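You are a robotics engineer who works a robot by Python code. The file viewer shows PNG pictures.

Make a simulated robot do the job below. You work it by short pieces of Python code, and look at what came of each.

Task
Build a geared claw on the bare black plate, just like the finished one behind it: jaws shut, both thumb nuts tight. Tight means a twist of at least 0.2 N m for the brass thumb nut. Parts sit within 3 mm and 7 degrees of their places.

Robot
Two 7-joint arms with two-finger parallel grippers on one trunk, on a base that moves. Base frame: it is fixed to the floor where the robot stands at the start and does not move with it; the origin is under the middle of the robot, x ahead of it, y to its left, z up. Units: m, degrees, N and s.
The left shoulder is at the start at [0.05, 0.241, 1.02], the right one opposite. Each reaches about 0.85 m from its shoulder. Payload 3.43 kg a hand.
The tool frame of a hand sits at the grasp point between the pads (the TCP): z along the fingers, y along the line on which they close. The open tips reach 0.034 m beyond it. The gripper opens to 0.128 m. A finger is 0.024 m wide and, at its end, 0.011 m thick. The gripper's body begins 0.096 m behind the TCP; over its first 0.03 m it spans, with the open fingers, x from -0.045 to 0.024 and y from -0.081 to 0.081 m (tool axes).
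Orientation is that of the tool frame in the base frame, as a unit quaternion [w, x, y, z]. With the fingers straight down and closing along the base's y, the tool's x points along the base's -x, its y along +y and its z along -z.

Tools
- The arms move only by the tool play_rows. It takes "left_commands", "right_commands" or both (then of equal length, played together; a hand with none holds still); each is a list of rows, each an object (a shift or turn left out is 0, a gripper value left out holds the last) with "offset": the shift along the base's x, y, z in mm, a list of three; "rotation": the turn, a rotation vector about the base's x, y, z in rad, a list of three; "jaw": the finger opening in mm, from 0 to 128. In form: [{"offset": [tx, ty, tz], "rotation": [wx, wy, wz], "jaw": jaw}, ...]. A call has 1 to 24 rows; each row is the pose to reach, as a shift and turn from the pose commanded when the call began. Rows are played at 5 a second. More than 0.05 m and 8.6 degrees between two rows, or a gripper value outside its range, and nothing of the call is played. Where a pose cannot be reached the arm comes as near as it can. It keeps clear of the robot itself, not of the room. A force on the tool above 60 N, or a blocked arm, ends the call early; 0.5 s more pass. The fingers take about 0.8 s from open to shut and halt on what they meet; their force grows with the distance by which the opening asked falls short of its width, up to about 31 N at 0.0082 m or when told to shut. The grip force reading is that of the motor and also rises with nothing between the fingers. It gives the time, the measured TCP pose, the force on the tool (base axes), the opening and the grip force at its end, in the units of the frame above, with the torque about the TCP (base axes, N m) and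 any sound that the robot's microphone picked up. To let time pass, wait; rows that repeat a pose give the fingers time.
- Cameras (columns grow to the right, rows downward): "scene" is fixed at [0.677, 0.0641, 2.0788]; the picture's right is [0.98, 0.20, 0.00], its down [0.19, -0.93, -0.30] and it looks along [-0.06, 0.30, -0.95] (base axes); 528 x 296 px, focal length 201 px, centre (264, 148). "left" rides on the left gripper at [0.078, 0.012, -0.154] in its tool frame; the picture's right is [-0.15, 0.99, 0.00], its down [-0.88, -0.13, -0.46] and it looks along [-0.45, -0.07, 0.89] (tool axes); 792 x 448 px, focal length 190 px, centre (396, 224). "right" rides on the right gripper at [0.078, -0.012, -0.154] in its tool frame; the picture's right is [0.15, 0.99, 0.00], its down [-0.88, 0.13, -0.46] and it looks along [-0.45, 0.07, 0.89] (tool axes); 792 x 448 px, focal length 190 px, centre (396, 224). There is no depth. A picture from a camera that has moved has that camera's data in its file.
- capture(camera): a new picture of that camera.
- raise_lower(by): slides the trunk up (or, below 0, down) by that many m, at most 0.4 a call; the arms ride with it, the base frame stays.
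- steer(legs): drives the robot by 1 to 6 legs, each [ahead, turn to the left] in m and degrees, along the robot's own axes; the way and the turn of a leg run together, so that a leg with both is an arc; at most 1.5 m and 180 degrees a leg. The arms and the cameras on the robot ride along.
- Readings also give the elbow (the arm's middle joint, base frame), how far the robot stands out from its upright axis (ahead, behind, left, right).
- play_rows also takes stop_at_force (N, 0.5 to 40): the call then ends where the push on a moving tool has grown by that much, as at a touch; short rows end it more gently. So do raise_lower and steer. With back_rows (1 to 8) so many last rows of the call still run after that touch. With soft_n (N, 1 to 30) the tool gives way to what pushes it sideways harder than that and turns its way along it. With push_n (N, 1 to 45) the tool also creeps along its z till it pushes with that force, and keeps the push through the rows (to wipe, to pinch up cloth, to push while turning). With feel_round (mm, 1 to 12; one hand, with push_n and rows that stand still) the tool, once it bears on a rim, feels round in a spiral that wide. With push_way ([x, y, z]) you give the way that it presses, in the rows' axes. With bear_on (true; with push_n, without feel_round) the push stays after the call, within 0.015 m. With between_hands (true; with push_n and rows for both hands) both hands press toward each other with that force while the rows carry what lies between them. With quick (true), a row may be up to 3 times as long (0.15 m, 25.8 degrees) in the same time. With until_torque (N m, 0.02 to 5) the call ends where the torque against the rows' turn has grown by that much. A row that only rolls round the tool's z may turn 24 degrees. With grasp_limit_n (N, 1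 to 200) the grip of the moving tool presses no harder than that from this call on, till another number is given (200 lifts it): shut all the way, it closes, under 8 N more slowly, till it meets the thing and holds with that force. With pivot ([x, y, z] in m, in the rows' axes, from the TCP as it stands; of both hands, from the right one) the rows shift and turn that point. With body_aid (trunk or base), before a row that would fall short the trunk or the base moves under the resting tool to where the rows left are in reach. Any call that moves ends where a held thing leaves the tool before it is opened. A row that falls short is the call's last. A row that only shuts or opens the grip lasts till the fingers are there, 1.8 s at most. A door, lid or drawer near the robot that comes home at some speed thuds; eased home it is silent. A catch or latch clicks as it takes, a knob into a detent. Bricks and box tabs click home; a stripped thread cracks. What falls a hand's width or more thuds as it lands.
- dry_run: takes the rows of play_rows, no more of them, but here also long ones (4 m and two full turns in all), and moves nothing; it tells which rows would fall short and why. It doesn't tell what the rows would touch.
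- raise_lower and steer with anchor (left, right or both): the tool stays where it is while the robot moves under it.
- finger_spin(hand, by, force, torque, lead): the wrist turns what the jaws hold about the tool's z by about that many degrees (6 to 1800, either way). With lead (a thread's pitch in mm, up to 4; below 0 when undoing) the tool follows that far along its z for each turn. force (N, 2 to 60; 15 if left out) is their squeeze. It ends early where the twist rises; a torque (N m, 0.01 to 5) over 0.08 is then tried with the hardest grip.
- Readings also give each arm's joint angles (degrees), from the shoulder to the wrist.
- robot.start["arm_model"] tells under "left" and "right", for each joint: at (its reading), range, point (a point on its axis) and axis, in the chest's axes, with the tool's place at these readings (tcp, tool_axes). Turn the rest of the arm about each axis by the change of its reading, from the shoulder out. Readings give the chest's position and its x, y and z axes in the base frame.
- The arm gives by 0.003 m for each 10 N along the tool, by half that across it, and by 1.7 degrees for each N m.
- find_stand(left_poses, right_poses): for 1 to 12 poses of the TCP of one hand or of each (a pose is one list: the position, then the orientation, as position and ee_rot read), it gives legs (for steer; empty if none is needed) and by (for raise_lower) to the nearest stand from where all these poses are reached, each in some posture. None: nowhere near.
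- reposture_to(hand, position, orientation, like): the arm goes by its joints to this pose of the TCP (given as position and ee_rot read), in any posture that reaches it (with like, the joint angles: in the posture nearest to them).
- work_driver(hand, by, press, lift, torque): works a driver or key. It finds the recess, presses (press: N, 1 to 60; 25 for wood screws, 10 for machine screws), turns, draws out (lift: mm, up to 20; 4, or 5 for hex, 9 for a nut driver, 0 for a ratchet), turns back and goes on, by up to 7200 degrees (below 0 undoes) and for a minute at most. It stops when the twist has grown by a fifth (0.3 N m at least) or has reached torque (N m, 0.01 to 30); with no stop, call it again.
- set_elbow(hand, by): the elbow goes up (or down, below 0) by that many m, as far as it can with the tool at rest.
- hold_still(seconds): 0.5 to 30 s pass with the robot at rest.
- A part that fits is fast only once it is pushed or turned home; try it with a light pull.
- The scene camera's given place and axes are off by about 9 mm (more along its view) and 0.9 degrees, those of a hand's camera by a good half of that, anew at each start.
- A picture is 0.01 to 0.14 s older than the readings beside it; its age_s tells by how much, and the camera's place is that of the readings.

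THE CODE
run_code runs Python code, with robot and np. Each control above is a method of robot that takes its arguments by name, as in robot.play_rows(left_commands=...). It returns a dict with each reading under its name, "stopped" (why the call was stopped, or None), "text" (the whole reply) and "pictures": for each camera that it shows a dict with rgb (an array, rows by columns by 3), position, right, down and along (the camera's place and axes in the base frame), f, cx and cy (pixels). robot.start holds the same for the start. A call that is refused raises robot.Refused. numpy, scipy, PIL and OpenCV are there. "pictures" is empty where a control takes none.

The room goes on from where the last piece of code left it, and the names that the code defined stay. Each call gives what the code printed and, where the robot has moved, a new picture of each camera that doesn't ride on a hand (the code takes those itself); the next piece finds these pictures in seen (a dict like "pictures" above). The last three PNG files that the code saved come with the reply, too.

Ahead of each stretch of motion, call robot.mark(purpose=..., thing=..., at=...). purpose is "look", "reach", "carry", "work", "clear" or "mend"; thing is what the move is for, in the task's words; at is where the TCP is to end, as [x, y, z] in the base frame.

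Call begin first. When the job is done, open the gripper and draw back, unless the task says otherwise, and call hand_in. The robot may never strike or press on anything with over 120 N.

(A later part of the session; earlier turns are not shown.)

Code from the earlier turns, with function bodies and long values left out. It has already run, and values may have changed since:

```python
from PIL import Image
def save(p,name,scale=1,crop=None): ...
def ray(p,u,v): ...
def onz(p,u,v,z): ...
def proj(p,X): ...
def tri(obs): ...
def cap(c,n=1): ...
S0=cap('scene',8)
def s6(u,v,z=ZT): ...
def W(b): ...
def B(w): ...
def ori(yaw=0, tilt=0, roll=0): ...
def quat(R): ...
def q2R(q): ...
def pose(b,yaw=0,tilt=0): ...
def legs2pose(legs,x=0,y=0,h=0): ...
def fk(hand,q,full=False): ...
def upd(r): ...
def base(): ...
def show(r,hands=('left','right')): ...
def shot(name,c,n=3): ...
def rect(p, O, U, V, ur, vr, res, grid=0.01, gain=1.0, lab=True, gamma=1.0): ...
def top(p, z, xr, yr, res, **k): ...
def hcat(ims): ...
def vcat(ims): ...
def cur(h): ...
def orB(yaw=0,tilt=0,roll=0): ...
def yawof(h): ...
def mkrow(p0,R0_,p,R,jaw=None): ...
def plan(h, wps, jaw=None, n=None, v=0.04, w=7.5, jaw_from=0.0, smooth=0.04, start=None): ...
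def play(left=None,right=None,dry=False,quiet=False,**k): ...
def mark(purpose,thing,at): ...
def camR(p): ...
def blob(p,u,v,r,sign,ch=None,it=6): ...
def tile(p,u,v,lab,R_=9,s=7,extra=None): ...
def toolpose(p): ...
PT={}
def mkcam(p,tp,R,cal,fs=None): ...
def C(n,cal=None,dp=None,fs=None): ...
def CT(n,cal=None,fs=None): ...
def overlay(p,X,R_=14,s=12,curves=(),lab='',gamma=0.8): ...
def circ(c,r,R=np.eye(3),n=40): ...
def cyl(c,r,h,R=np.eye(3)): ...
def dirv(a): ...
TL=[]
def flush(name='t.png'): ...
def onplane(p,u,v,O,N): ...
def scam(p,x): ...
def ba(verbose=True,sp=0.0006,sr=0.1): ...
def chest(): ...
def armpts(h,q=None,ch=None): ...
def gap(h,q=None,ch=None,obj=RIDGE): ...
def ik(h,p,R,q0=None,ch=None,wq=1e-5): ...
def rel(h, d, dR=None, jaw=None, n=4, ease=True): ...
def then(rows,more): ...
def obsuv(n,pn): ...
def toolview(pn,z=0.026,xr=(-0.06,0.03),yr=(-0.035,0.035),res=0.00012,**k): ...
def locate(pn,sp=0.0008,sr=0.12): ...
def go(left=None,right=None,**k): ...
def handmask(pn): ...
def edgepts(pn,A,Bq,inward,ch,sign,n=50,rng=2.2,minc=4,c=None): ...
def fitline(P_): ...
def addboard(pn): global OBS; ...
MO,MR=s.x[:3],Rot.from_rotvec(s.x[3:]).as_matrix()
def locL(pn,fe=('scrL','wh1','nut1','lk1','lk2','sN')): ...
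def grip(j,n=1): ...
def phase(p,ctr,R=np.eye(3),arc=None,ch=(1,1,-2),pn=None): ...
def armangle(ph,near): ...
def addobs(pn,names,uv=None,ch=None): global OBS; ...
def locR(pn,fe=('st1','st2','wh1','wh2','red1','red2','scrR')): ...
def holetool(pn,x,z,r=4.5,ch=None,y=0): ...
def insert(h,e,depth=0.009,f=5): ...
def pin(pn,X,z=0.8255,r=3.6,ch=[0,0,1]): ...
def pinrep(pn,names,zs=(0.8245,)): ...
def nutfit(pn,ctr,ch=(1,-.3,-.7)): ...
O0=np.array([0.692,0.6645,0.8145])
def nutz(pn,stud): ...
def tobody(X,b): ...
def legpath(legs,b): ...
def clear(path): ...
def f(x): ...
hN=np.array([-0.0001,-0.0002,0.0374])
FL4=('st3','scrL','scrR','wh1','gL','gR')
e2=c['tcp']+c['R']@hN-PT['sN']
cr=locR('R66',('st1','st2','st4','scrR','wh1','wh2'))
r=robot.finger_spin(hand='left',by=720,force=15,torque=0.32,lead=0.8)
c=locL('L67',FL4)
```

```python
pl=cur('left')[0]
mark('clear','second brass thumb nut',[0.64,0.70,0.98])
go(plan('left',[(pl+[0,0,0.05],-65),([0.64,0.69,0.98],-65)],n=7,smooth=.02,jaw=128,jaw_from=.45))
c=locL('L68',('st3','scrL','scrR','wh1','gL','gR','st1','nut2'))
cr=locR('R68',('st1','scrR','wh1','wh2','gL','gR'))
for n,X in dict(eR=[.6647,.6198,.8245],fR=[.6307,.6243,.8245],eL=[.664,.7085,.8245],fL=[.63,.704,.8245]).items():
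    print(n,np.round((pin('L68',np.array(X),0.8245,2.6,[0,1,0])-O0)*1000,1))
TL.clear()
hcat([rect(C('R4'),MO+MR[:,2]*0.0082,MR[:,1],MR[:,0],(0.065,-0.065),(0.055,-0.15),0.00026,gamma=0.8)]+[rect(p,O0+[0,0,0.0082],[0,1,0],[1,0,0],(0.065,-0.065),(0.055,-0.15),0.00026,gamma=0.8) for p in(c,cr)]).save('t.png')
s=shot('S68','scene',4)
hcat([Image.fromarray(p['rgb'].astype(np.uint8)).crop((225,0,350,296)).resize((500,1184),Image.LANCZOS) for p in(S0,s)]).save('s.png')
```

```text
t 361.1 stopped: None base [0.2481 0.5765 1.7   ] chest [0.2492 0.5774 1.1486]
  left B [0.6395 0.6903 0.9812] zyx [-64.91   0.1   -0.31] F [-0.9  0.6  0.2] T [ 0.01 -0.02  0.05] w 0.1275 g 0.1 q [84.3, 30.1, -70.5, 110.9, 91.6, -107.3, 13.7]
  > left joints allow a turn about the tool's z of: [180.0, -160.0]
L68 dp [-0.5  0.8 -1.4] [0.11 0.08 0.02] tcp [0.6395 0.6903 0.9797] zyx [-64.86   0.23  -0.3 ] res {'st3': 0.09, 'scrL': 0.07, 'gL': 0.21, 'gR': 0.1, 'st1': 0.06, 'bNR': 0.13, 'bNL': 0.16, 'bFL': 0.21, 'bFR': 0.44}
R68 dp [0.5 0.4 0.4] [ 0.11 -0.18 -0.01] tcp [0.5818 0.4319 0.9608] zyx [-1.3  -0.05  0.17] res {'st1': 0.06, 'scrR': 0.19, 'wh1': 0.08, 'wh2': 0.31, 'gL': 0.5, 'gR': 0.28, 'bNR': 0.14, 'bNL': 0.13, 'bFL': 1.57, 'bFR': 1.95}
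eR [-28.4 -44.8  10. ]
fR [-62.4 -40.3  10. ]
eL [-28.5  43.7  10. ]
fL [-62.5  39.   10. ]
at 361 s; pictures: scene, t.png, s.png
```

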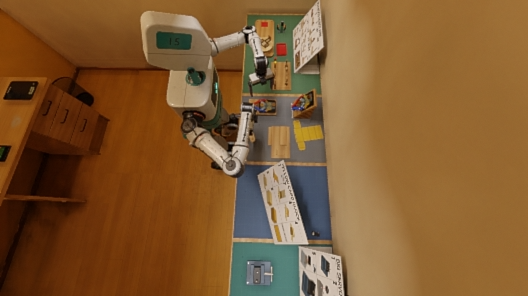

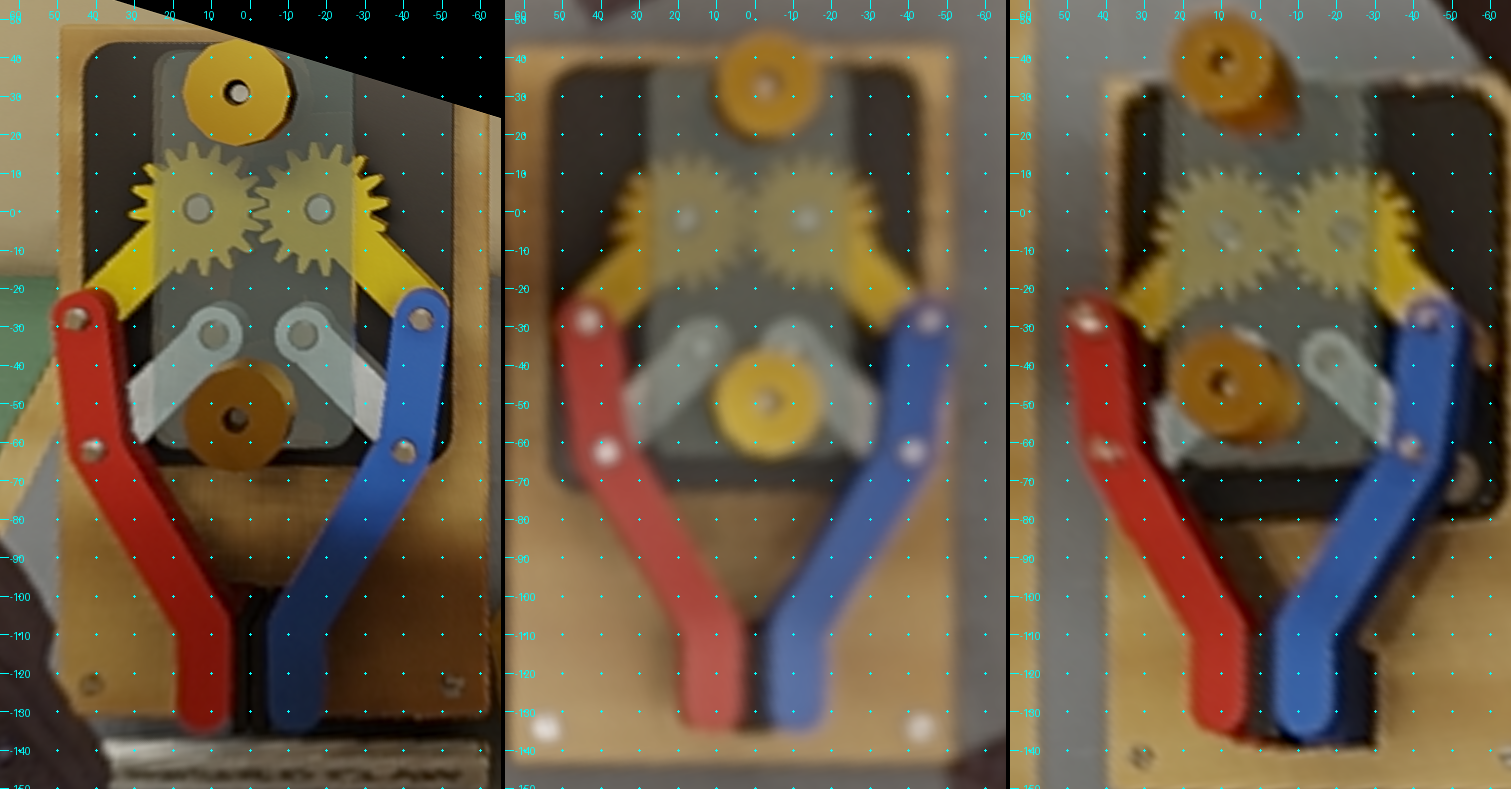

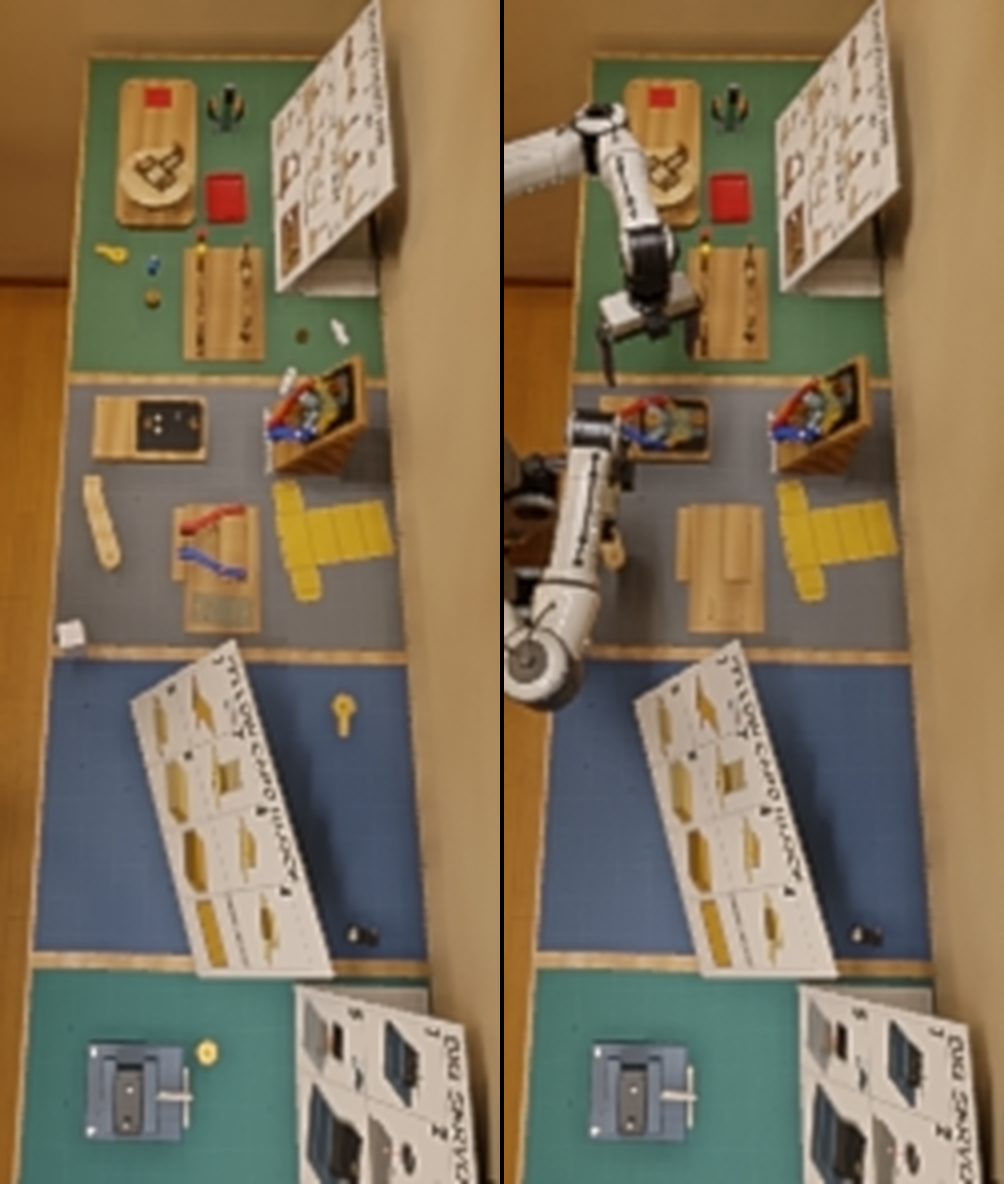

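Request:
hand_in()

```text
Handed in.
```

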